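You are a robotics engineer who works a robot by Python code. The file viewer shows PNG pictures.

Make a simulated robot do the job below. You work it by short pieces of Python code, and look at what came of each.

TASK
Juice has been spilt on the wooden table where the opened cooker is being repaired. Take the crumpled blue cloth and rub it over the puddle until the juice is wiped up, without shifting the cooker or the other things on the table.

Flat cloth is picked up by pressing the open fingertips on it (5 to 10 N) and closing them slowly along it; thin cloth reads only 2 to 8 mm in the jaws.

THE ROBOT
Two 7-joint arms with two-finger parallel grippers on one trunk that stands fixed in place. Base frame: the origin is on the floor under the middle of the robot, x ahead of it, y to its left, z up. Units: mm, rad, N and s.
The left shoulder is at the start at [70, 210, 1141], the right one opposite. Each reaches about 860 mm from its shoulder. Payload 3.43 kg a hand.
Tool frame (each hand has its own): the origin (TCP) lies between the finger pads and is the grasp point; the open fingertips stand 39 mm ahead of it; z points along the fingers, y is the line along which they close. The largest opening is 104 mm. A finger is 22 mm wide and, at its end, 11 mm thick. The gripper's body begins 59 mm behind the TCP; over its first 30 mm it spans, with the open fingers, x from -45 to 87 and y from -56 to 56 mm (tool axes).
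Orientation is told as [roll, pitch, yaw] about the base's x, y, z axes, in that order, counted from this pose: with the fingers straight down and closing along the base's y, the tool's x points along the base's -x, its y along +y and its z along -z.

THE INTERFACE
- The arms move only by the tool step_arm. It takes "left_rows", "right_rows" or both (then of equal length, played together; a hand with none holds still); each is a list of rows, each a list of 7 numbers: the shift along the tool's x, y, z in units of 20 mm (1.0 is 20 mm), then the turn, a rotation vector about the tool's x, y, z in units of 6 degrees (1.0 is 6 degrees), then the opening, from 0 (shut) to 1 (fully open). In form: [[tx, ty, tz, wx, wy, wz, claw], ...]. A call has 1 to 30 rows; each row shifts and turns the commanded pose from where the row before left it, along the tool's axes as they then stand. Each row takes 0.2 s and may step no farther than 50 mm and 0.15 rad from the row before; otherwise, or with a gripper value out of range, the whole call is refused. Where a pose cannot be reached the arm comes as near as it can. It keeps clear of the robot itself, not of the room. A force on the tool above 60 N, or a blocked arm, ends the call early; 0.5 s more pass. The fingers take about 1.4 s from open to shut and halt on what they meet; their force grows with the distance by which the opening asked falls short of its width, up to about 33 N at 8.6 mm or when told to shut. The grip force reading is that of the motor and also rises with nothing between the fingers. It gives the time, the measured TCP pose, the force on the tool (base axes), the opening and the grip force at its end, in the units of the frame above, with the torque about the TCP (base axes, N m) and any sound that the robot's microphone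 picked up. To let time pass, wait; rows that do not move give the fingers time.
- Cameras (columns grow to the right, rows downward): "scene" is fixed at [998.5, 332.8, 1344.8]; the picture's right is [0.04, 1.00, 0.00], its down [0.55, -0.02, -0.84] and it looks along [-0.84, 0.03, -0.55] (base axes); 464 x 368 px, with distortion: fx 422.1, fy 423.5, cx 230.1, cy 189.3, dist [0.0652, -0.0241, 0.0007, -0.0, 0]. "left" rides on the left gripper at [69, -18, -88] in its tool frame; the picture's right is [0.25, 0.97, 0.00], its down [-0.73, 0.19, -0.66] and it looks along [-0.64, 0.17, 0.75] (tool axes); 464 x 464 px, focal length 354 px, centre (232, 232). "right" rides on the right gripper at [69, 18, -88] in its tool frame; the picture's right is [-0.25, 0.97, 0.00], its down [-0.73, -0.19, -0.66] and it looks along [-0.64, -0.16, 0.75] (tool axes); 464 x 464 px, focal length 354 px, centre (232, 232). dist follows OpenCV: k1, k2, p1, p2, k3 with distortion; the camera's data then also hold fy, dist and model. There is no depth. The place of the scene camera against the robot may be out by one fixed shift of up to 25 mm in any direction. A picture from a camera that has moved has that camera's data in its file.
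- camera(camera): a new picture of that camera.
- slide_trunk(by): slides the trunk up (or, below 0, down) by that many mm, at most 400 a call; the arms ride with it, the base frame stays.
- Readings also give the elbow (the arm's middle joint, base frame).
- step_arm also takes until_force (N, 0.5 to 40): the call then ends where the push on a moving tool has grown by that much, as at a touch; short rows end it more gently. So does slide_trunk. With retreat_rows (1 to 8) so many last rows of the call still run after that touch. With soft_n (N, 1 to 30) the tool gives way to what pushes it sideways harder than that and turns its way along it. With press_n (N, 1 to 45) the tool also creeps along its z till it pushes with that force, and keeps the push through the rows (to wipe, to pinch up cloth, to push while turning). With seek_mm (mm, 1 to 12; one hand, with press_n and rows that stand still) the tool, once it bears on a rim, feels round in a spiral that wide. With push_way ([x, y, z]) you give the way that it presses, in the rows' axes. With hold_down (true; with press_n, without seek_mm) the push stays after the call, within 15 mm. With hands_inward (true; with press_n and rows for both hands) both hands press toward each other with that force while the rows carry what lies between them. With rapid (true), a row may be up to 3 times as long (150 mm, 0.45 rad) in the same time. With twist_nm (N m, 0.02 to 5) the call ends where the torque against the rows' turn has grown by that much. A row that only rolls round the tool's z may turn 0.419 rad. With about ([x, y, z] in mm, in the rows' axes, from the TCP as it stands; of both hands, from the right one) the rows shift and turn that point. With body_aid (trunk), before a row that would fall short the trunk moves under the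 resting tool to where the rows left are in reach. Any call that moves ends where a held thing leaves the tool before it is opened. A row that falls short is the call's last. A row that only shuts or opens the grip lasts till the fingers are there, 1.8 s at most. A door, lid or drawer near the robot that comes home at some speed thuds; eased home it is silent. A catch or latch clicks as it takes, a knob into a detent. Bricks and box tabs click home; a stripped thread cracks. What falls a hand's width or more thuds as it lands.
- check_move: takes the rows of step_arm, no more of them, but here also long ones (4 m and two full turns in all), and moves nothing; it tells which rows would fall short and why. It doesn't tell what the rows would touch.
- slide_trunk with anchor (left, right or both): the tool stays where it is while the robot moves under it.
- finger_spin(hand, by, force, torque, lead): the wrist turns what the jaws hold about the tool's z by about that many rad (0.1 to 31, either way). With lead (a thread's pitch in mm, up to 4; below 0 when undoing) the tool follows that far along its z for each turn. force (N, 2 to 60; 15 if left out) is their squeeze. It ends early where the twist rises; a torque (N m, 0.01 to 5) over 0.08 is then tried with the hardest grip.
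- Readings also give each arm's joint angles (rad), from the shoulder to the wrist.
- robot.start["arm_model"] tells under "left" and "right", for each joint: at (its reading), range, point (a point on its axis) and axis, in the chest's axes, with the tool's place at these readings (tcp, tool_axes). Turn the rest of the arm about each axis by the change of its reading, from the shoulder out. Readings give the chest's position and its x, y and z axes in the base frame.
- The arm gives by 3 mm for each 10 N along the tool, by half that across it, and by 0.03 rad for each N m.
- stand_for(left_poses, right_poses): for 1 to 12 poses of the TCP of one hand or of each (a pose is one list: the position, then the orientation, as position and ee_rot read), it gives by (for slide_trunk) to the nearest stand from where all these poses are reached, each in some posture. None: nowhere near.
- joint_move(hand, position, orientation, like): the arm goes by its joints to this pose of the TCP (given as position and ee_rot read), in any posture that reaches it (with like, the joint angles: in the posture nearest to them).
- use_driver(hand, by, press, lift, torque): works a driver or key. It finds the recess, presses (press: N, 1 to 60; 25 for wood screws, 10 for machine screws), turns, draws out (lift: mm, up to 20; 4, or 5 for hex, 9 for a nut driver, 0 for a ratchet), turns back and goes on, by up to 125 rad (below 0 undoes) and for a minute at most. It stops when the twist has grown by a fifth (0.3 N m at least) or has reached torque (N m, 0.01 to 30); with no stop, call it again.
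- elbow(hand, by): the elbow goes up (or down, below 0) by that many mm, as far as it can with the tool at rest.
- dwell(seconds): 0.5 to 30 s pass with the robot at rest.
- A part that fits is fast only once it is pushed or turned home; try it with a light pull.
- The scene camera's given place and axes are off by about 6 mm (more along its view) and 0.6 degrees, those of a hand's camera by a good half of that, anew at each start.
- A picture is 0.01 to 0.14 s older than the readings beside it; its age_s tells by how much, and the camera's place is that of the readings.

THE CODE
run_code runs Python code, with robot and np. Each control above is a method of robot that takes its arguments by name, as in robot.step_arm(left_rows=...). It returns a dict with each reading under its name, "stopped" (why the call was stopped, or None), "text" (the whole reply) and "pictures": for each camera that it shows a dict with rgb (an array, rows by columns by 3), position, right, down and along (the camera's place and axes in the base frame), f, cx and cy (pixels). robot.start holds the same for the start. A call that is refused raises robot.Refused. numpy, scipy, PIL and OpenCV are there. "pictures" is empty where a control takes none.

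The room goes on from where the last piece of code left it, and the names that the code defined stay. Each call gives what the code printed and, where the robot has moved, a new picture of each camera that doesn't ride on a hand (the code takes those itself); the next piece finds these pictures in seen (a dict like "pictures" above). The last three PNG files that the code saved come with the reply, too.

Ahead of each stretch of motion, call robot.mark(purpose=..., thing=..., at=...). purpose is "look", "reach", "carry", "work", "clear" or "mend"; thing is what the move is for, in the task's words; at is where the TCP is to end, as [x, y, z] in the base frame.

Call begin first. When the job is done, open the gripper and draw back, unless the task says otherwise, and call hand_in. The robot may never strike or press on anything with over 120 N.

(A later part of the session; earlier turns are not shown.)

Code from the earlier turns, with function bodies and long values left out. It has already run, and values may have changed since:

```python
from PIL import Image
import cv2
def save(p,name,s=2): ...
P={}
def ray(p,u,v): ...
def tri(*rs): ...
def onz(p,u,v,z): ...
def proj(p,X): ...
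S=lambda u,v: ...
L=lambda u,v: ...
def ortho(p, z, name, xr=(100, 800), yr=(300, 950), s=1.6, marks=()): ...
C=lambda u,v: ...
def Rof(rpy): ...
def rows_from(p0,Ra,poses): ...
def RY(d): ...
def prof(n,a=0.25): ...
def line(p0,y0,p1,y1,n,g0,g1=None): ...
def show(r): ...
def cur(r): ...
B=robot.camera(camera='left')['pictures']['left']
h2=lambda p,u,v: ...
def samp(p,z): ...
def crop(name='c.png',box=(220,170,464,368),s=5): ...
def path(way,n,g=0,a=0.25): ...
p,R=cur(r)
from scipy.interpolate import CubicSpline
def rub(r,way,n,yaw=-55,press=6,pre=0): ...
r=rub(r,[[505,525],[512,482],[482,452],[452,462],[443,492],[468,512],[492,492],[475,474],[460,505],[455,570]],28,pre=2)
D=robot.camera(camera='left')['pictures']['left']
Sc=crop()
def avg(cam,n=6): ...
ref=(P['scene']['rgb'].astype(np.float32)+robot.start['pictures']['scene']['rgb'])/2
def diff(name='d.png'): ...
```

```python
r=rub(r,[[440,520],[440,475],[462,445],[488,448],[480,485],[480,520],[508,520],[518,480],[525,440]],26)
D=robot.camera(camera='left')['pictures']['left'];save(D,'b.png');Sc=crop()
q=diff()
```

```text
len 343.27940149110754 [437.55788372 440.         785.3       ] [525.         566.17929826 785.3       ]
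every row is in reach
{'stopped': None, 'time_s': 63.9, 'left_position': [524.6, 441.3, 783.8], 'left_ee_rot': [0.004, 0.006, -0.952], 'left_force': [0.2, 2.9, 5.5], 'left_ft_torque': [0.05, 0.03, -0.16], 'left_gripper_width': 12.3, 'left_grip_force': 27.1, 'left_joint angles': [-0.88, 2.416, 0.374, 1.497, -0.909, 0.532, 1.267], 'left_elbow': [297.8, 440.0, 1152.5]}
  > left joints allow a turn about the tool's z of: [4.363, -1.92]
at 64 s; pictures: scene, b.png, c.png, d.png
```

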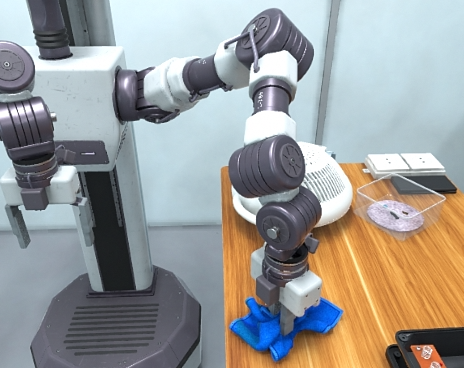

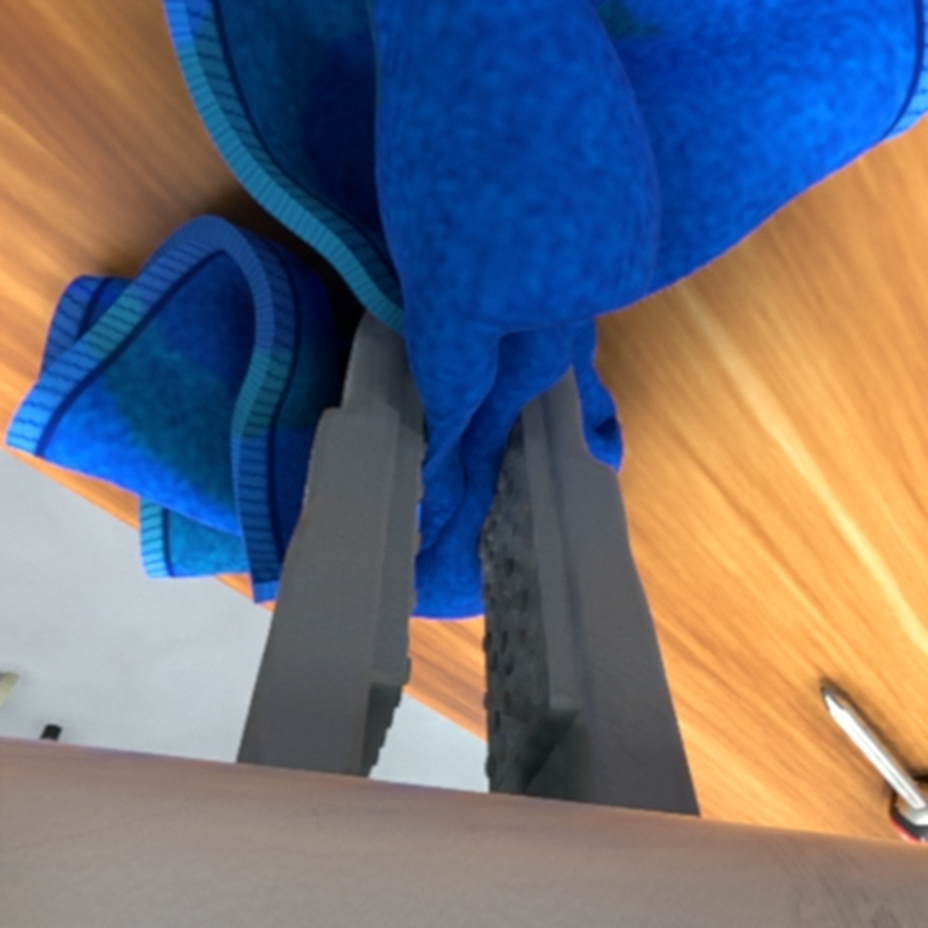

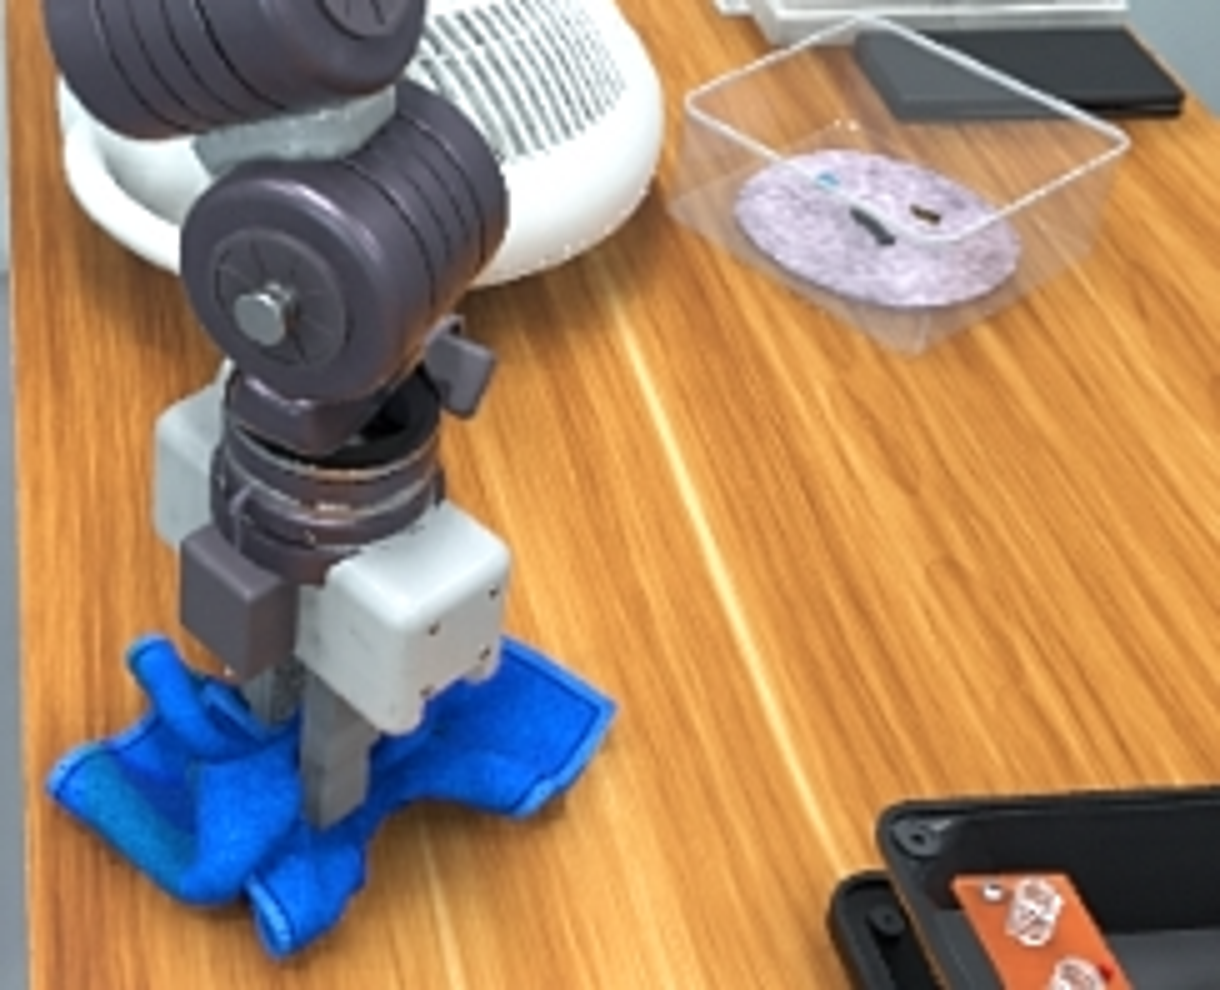

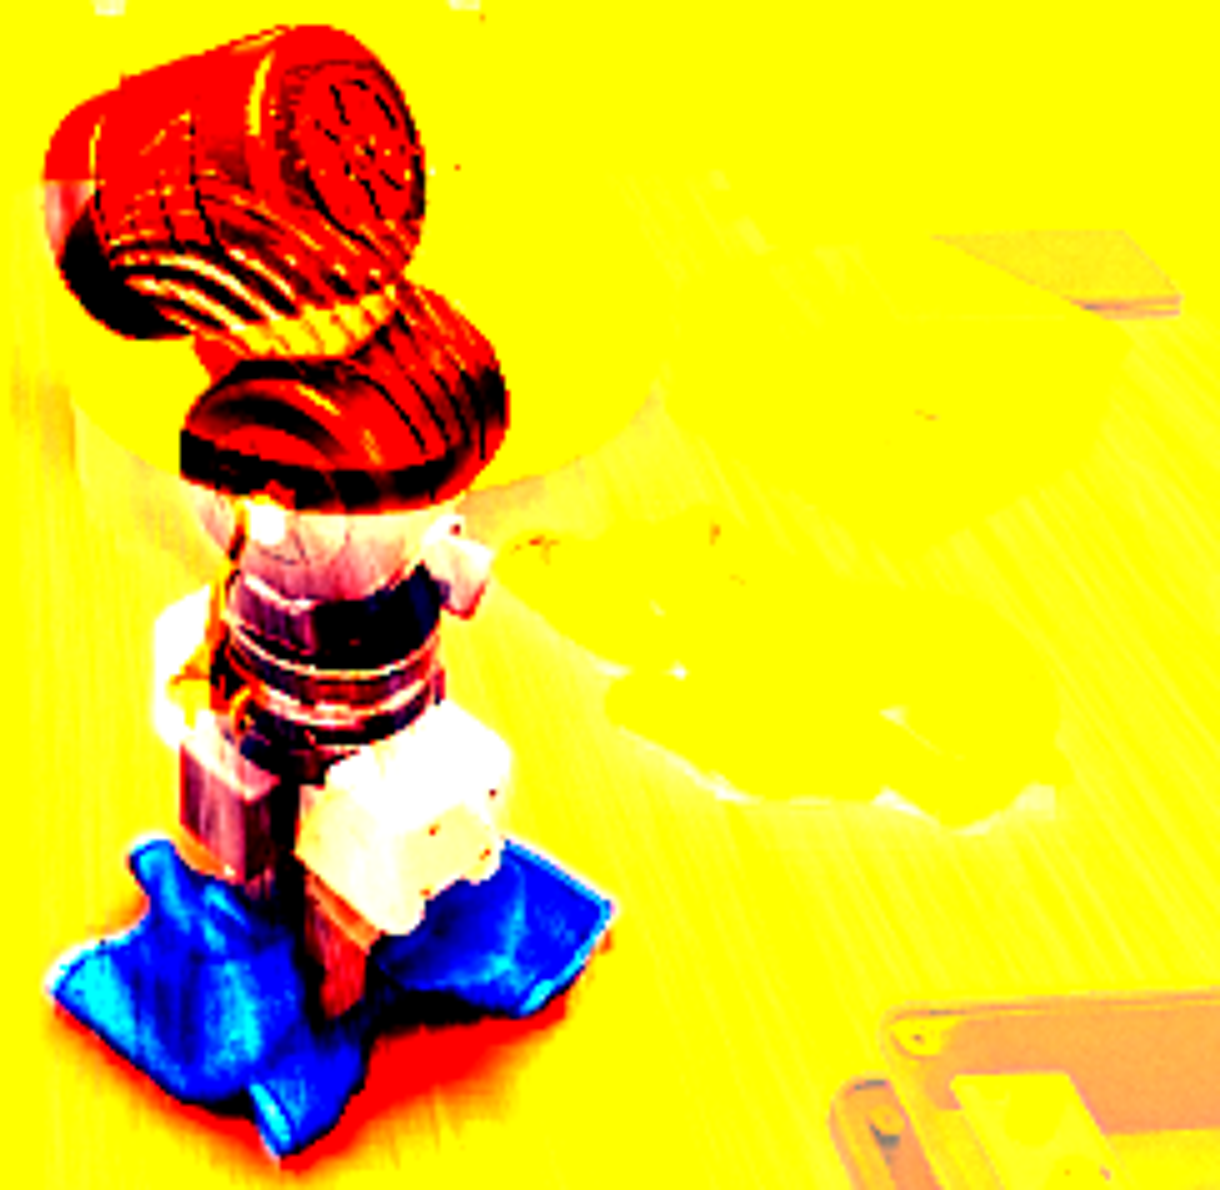

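```python
p,R=cur(r)
rows=rows_from(p,R,path([[*p,-55],[522,452,850,-57],[500,510,895,-72],[450,595,900,-98],[398,662,895,-118]],20))
print(np.abs(np.array(rows)).max(0), robot.check_move(left_rows=rows)['text'])
robot.mark(purpose='carry',thing='crumpled blue cloth',at=[398,662,792])
r=robot.step_arm(left_rows=rows);show(r)
D=avg('left');save(D,'b.png');Sc=crop()
q=diff()
```

```text
[1.04751841 0.77769331 0.92964722 0.03796815 0.05744788 0.97887479
 0.        ] every row is in reach
{'stopped': None, 'time_s': 68.2, 'left_position': [397.0, 663.2, 890.3], 'left_ee_rot': [0.001, -0.003, -2.063], 'left_force': [-0.8, -0.7, 0.2], 'left_ft_torque': [0.04, -0.01, 0.22], 'left_gripper_width': 12.3, 'left_grip_force': 25.4, 'left_joint angles': [-0.511, 2.379, -0.429, 1.204, -0.677, 0.993, -0.309], 'left_elbow': [216.1, 464.5, 1202.6]}
  > left joints allow a turn about the tool's z of: [4.014, -3.84]
at 70 s; pictures: scene, b.png, c.png, d.png
```

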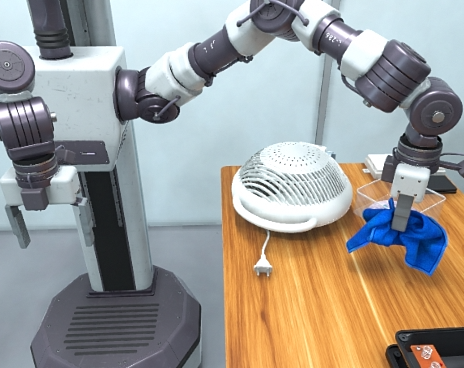

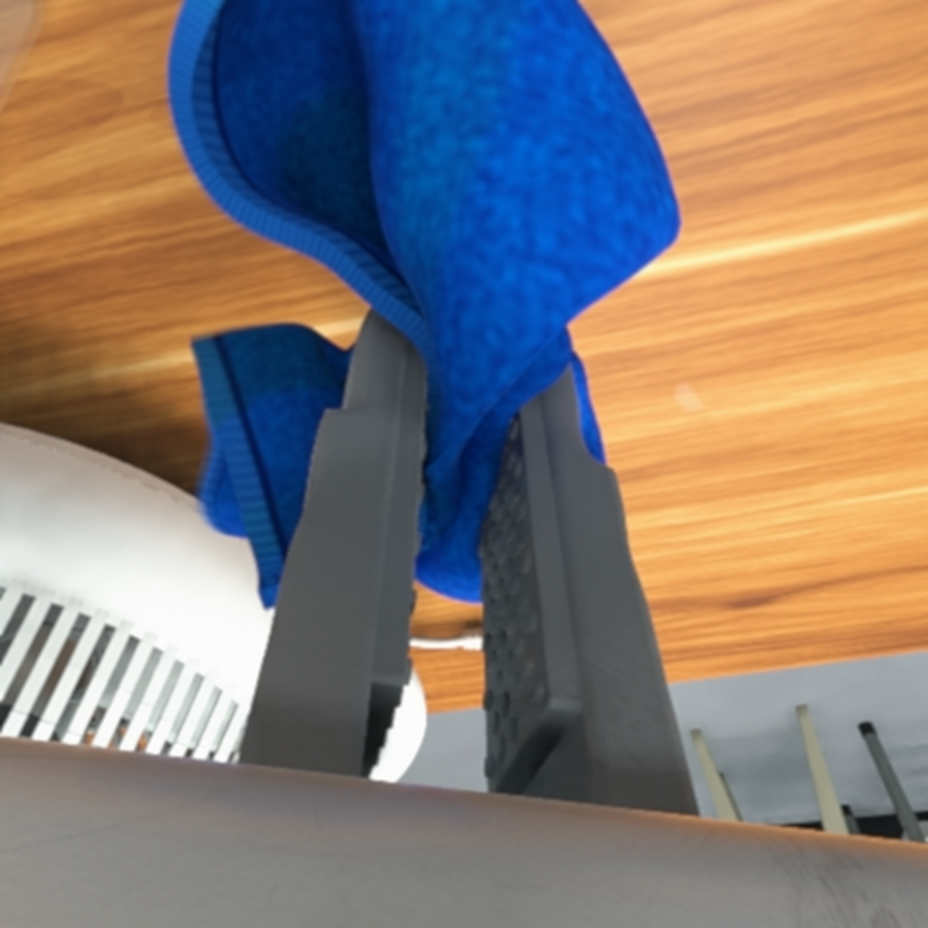

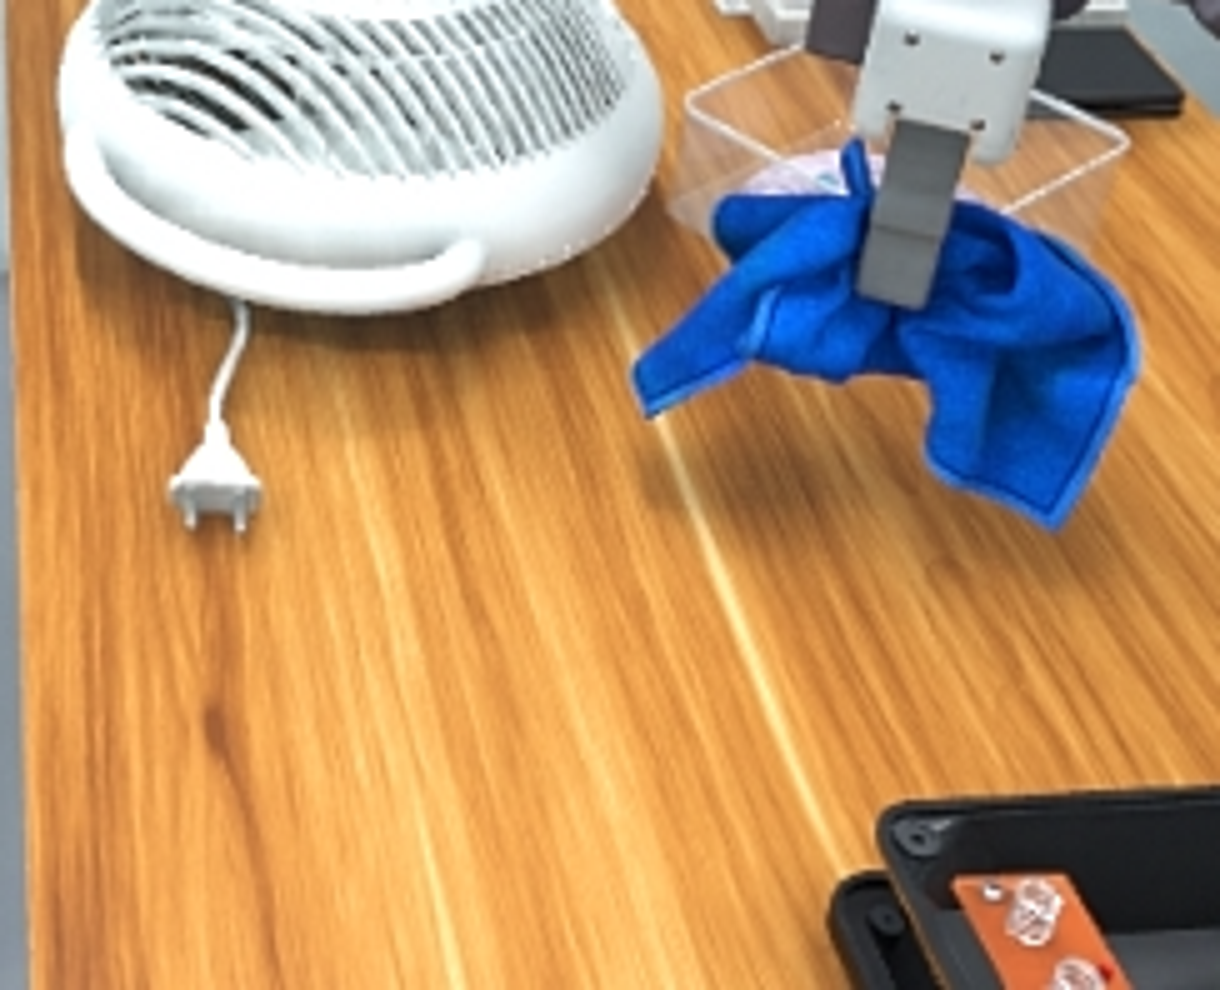

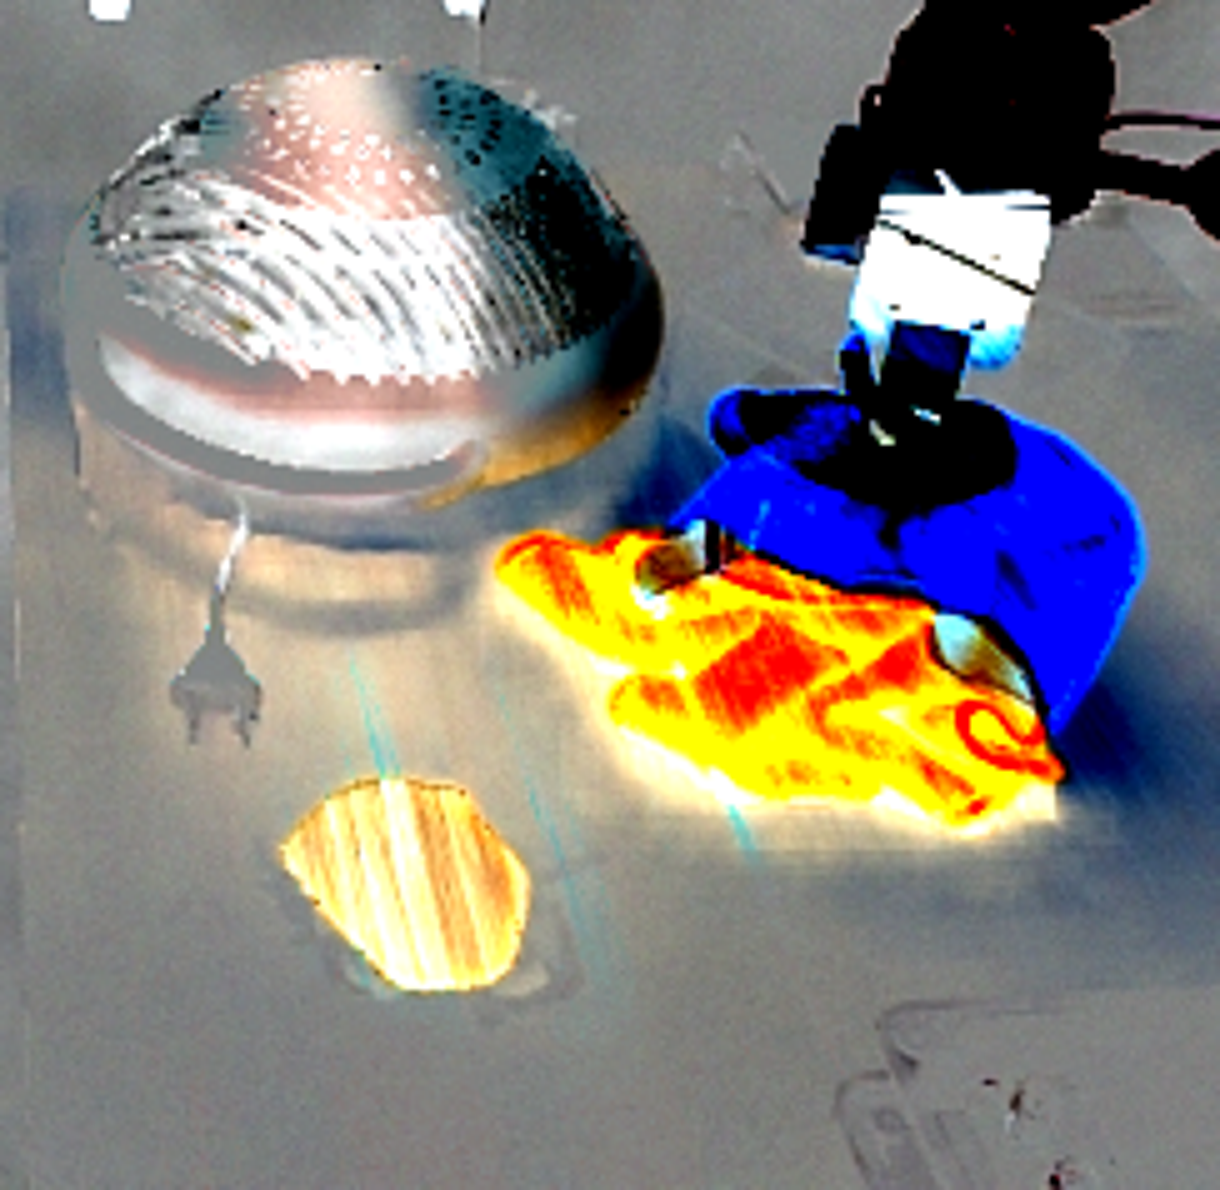

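```python
print(onz(D,344,199,752))
D=avg('left',8)
a=ortho(D,752,'o1.png',(380,600),(360,640),4)
b=ortho(B,752,'o2.png',(380,600),(360,640),4)
c=ortho(q,752,'o3.png',(380,600),(360,640),4)
Image.fromarray(a).save('o1.png');Image.fromarray(b).save('o2.png');Image.fromarray(c).save('o3.png')
```

```text
[461.0327984  553.12714456 752.        ]
at 70 s; pictures: o1.png, o2.png, o3.png
```

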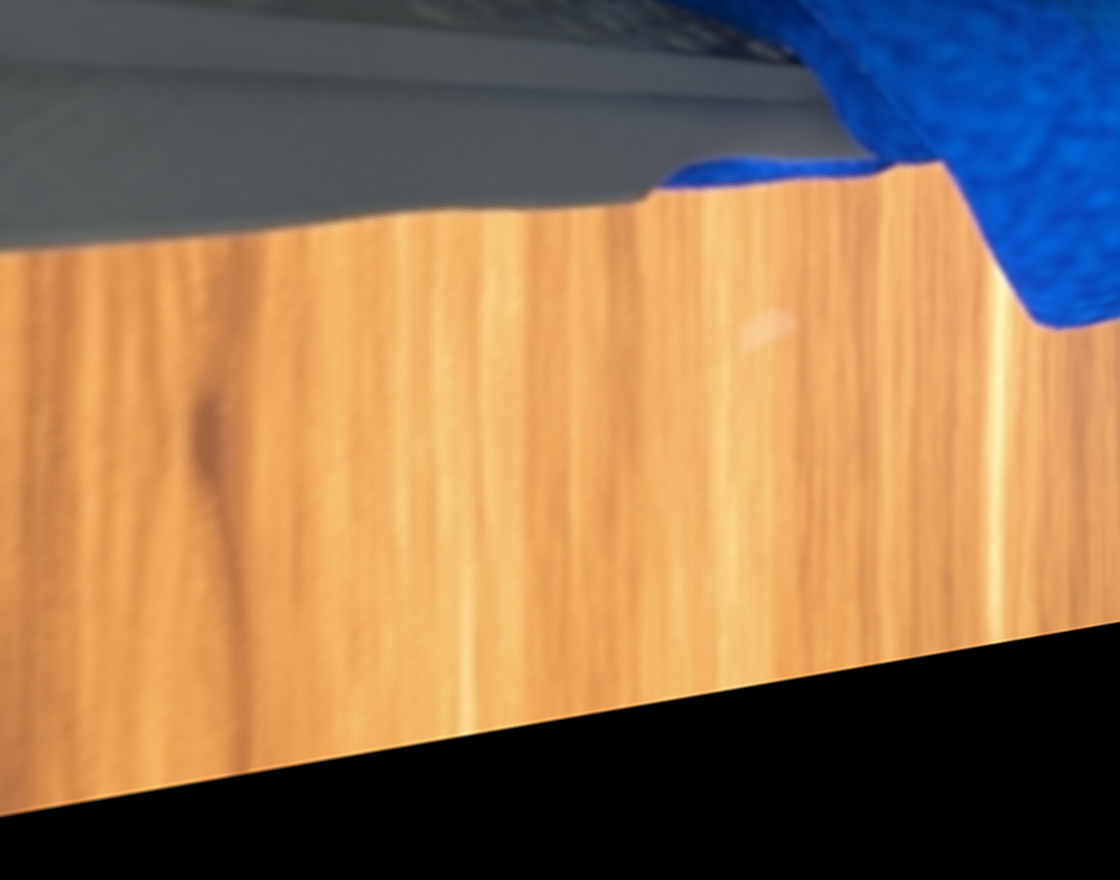

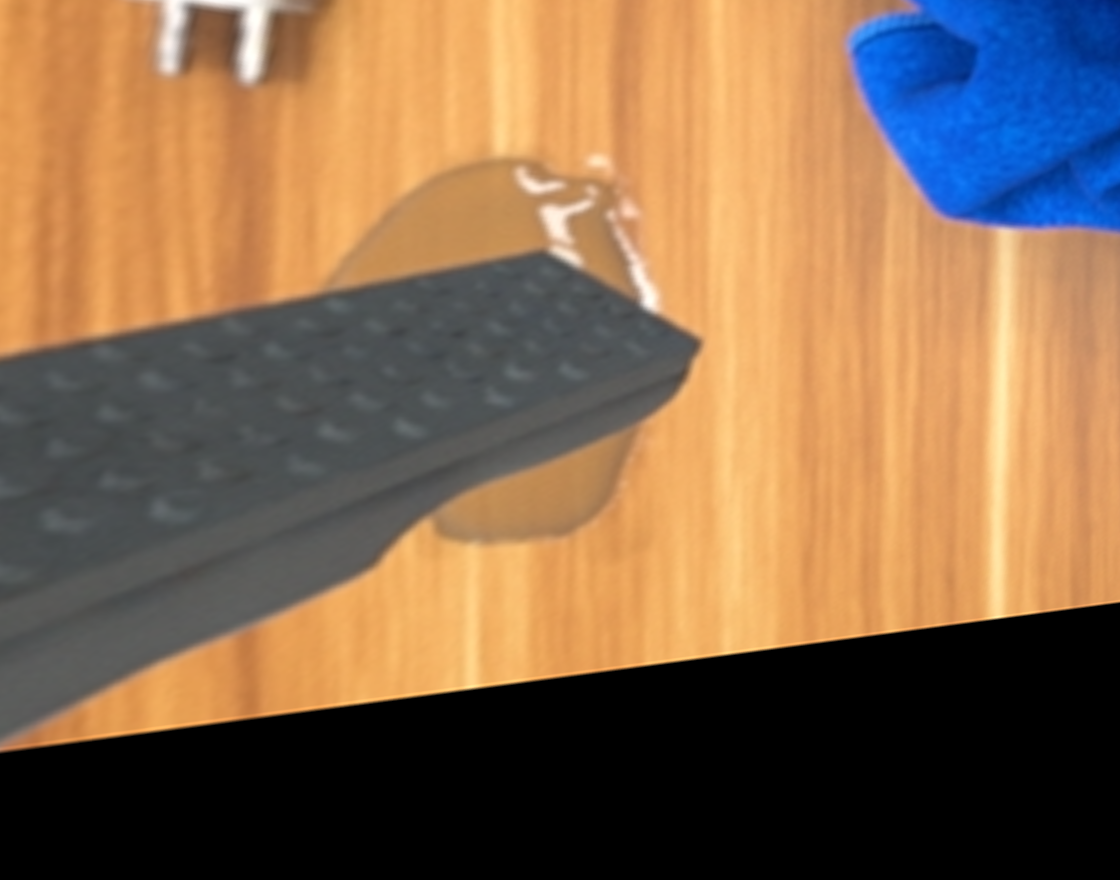

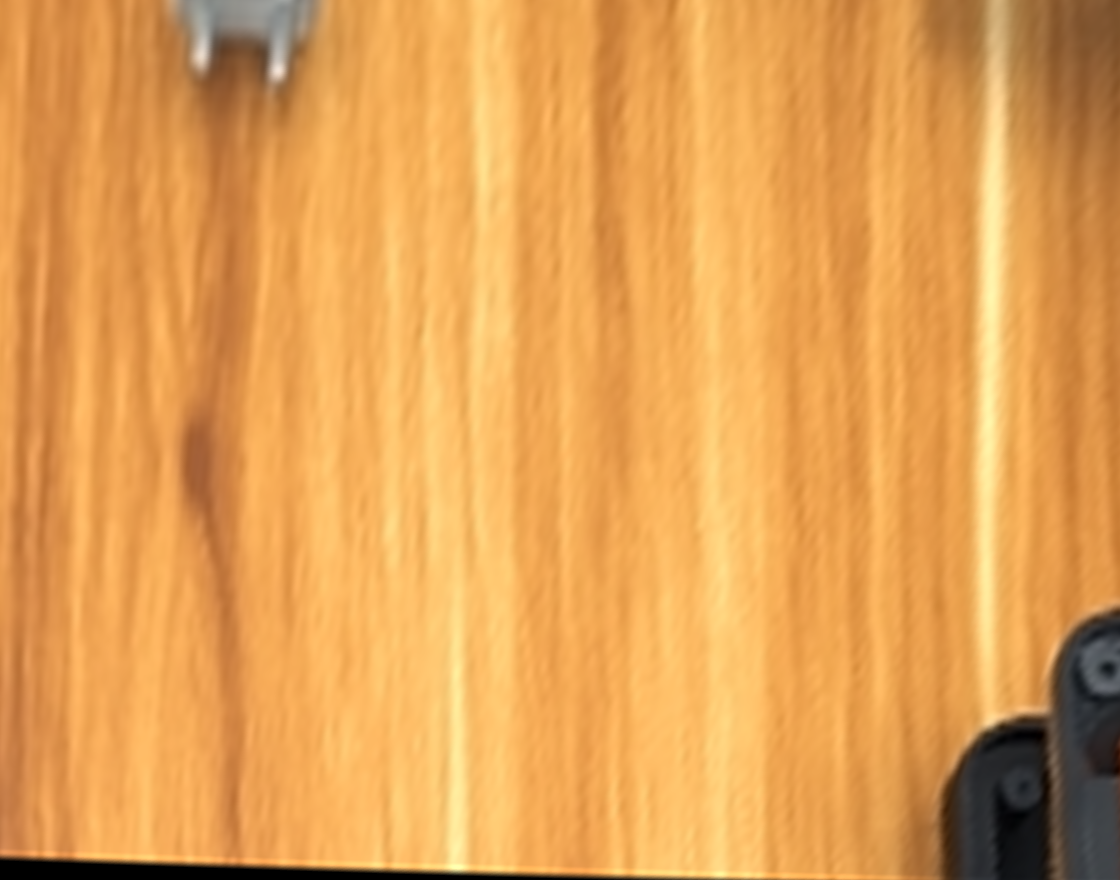

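```python
q=avg('scene',12);a=q['f32']
g=np.median(ref[300:360,230:255].reshape(-1,3),0)/np.median(a[300:360,230:255].reshape(-1,3),0)
d=cv2.GaussianBlur(a*g-ref,(0,0),0.7)
im=Image.fromarray(np.clip(128+14*d,0,255).astype(np.uint8)).crop((225,255,385,368));im.resize((im.width*7,im.height*7),Image.BICUBIC).save('d.png')
print('puddle',d[300:315,292:315].mean((0,1)))
for u,v in [(274,304),(286,323),(333,326),(325,326),(330,315),(320,332),(260,340)]: print(u,v,d[v-1:v+2,u-1:u+2].mean((0,1)).round(1),onz(q,u,v,752).round())
print(proj(q,[461,553,752]))
```

```text
puddle [41.547955 32.59906   9.169849]
274 304 [4.  3.6 2.3] [471. 433. 752.]
286 323 [-0.2 -1.1 -0.2] [513. 448. 752.]
333 326 [ 1.2 -0.2 -0. ] [522. 527. 752.]
325 326 [12.   9.7  5.9] [521. 513. 752.]
330 315 [6.5 5.5 3.4] [499. 528. 752.]
320 332 [1.4 0.9 0.9] [533. 502. 752.]
260 340 [ 0.  -0.8 -0.3] [546. 400. 752.]
[[338.85743377 298.24116165]]
at 70 s; pictures: d.png
```

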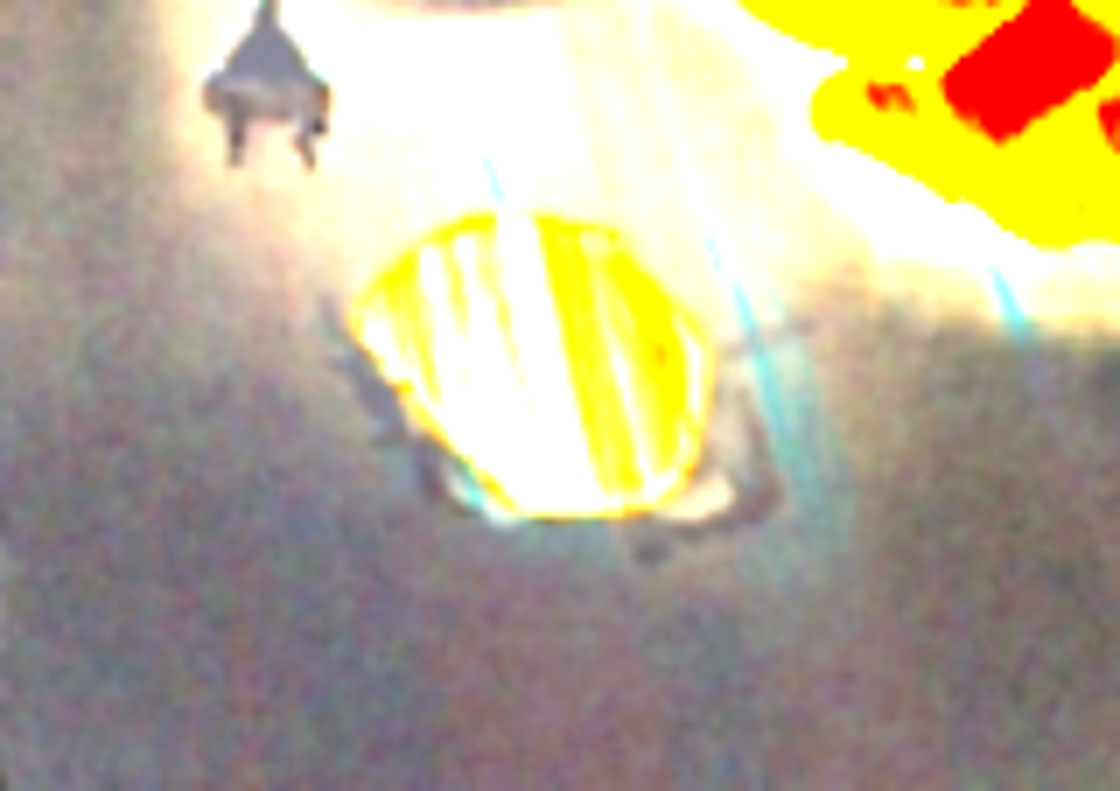

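```python
p,R=cur(r)
robot.mark(purpose='carry',thing='crumpled blue cloth',at=[388,655,793])
r=robot.step_arm(left_rows=rows_from(p,R,path([[*p,-118],[388,655,793,-120]],9)));show(r)
robot.mark(purpose='clear',thing='crumpled blue cloth',at=[392,655,960])
p,R=cur(r)
poses=path([[*p,-120],[392,655,960,-120]],10,g=0.65)
poses=[(a,b,0.65 if a[2]<850 else min(1,0.65+0.35*(a[2]-850)/80)) for a,b,_ in poses]
rows=[[0,0,0,0,0,0,0.65]]+rows_from(p,R,poses)
r=robot.step_arm(left_rows=rows);show(r)
D=avg('left');save(D,'b.png');Sc=crop()
q=diff()
```

```text
{'stopped': None, 'time_s': 72.4, 'left_position': [389.2, 655.6, 792.7], 'left_ee_rot': [0.0, 0.0, -2.094], 'left_force': [-0.3, -0.1, 0.5], 'left_ft_torque': [-0.01, 0.0, 0.19], 'left_gripper_width': 12.3, 'left_grip_force': 26.0, 'left_joint angles': [-0.583, 2.248, -0.353, 1.33, -0.611, 0.75, -0.265], 'left_elbow': [211.5, 493.8, 1163.7]}
  > left joints allow a turn about the tool's z of: [3.84, -3.665]
{'stopped': None, 'time_s': 76.0, 'left_position': [394.5, 655.4, 960.7], 'left_ee_rot': [0.004, -0.002, -2.101], 'left_force': [0.1, -0.2, 0.0], 'left_ft_torque': [0.0, -0.02, 0.02], 'left_gripper_width': 103.7, 'left_grip_force': 0.0, 'left_joint angles': [-0.456, 2.485, -0.513, 1.148, -0.698, 1.159, -0.387], 'left_elbow': [211.5, 437.3, 1234.5]}
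  > left joints allow a turn about the tool's z of: [2.967, -4.014]
at 76 s; pictures: scene, b.png, c.png, d.png
```

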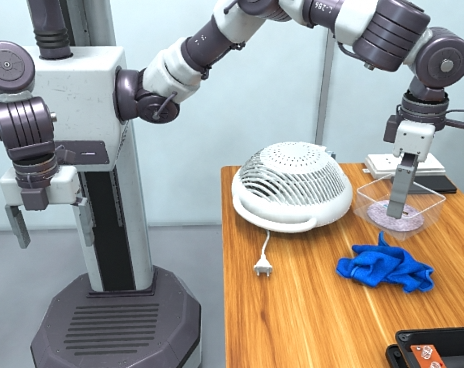

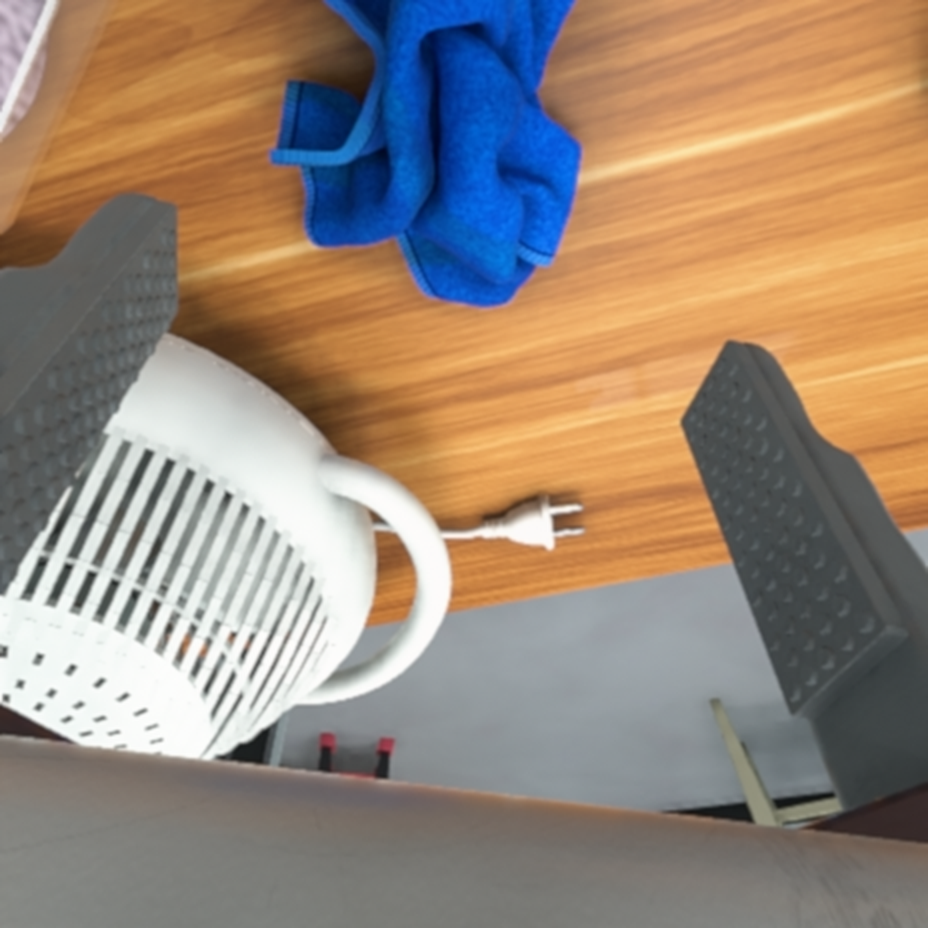

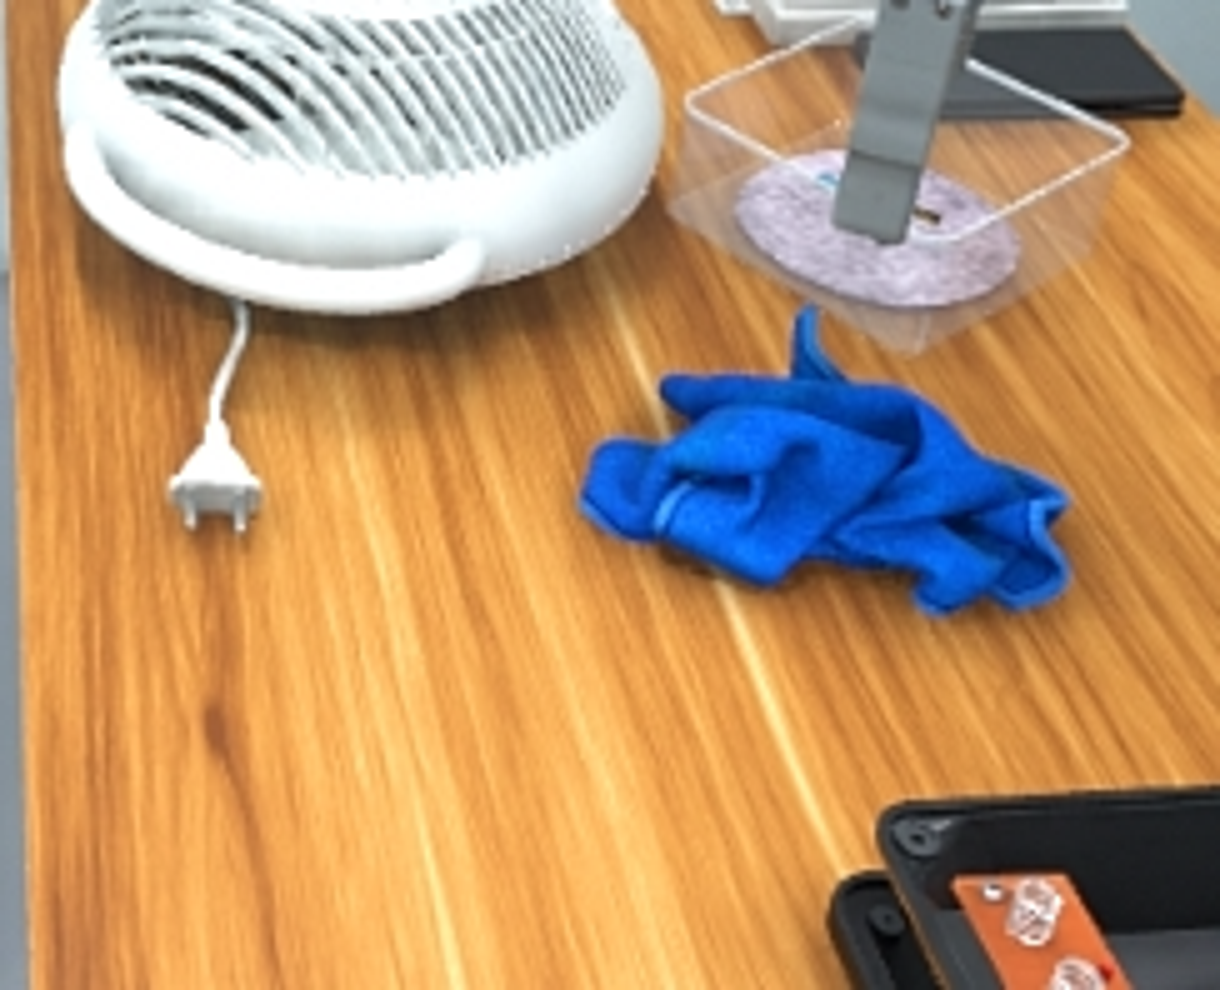

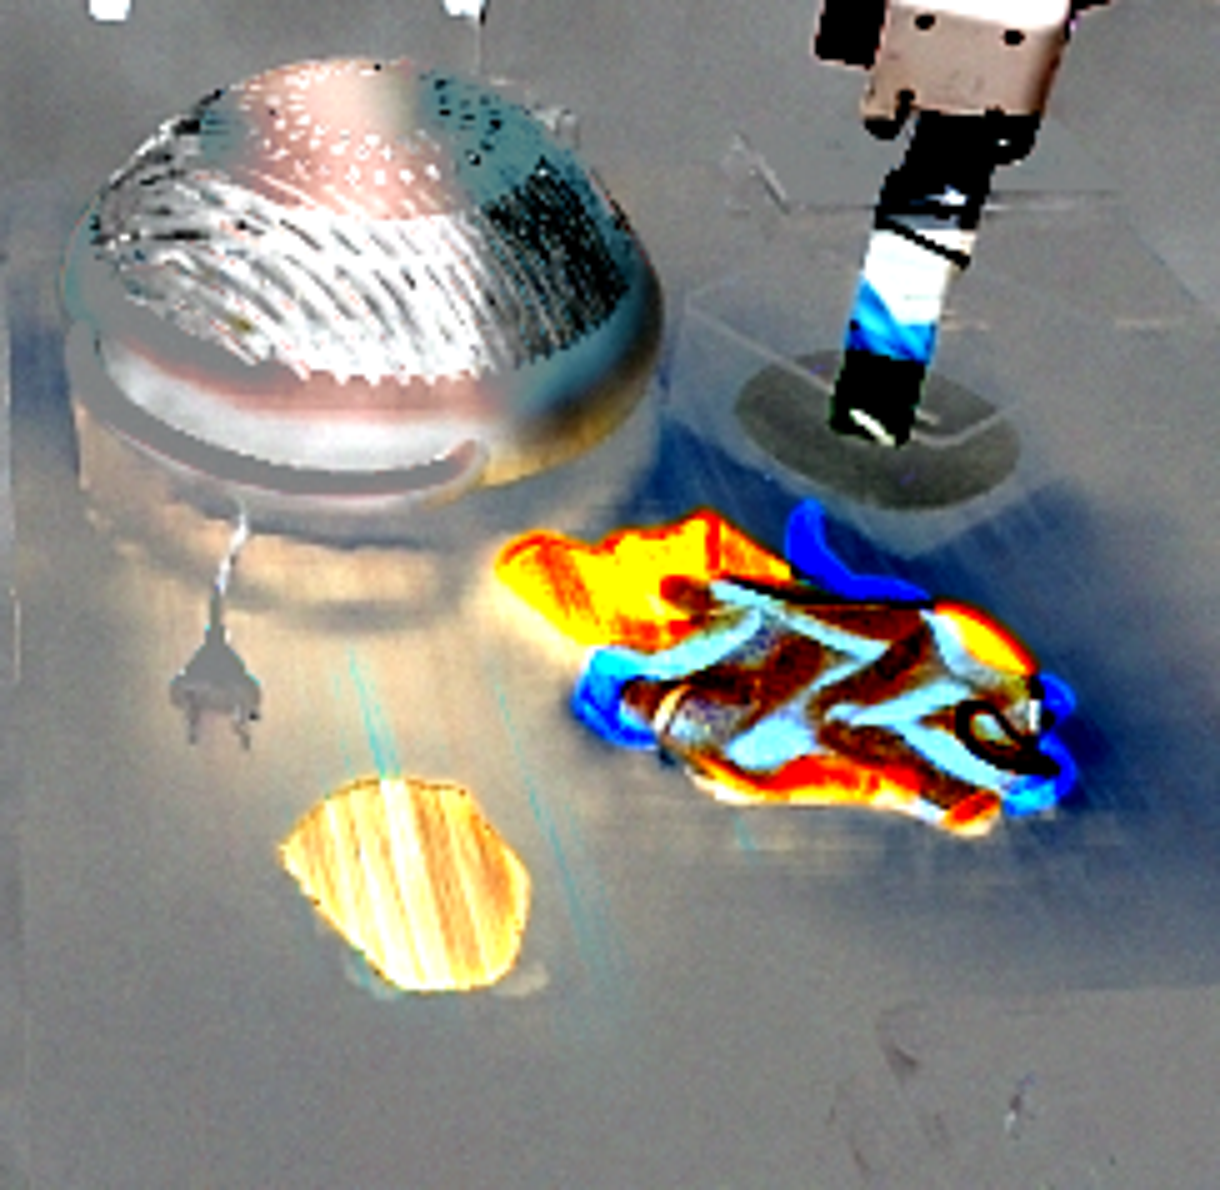

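Request:
hand_in()

```text
Handed in.
```

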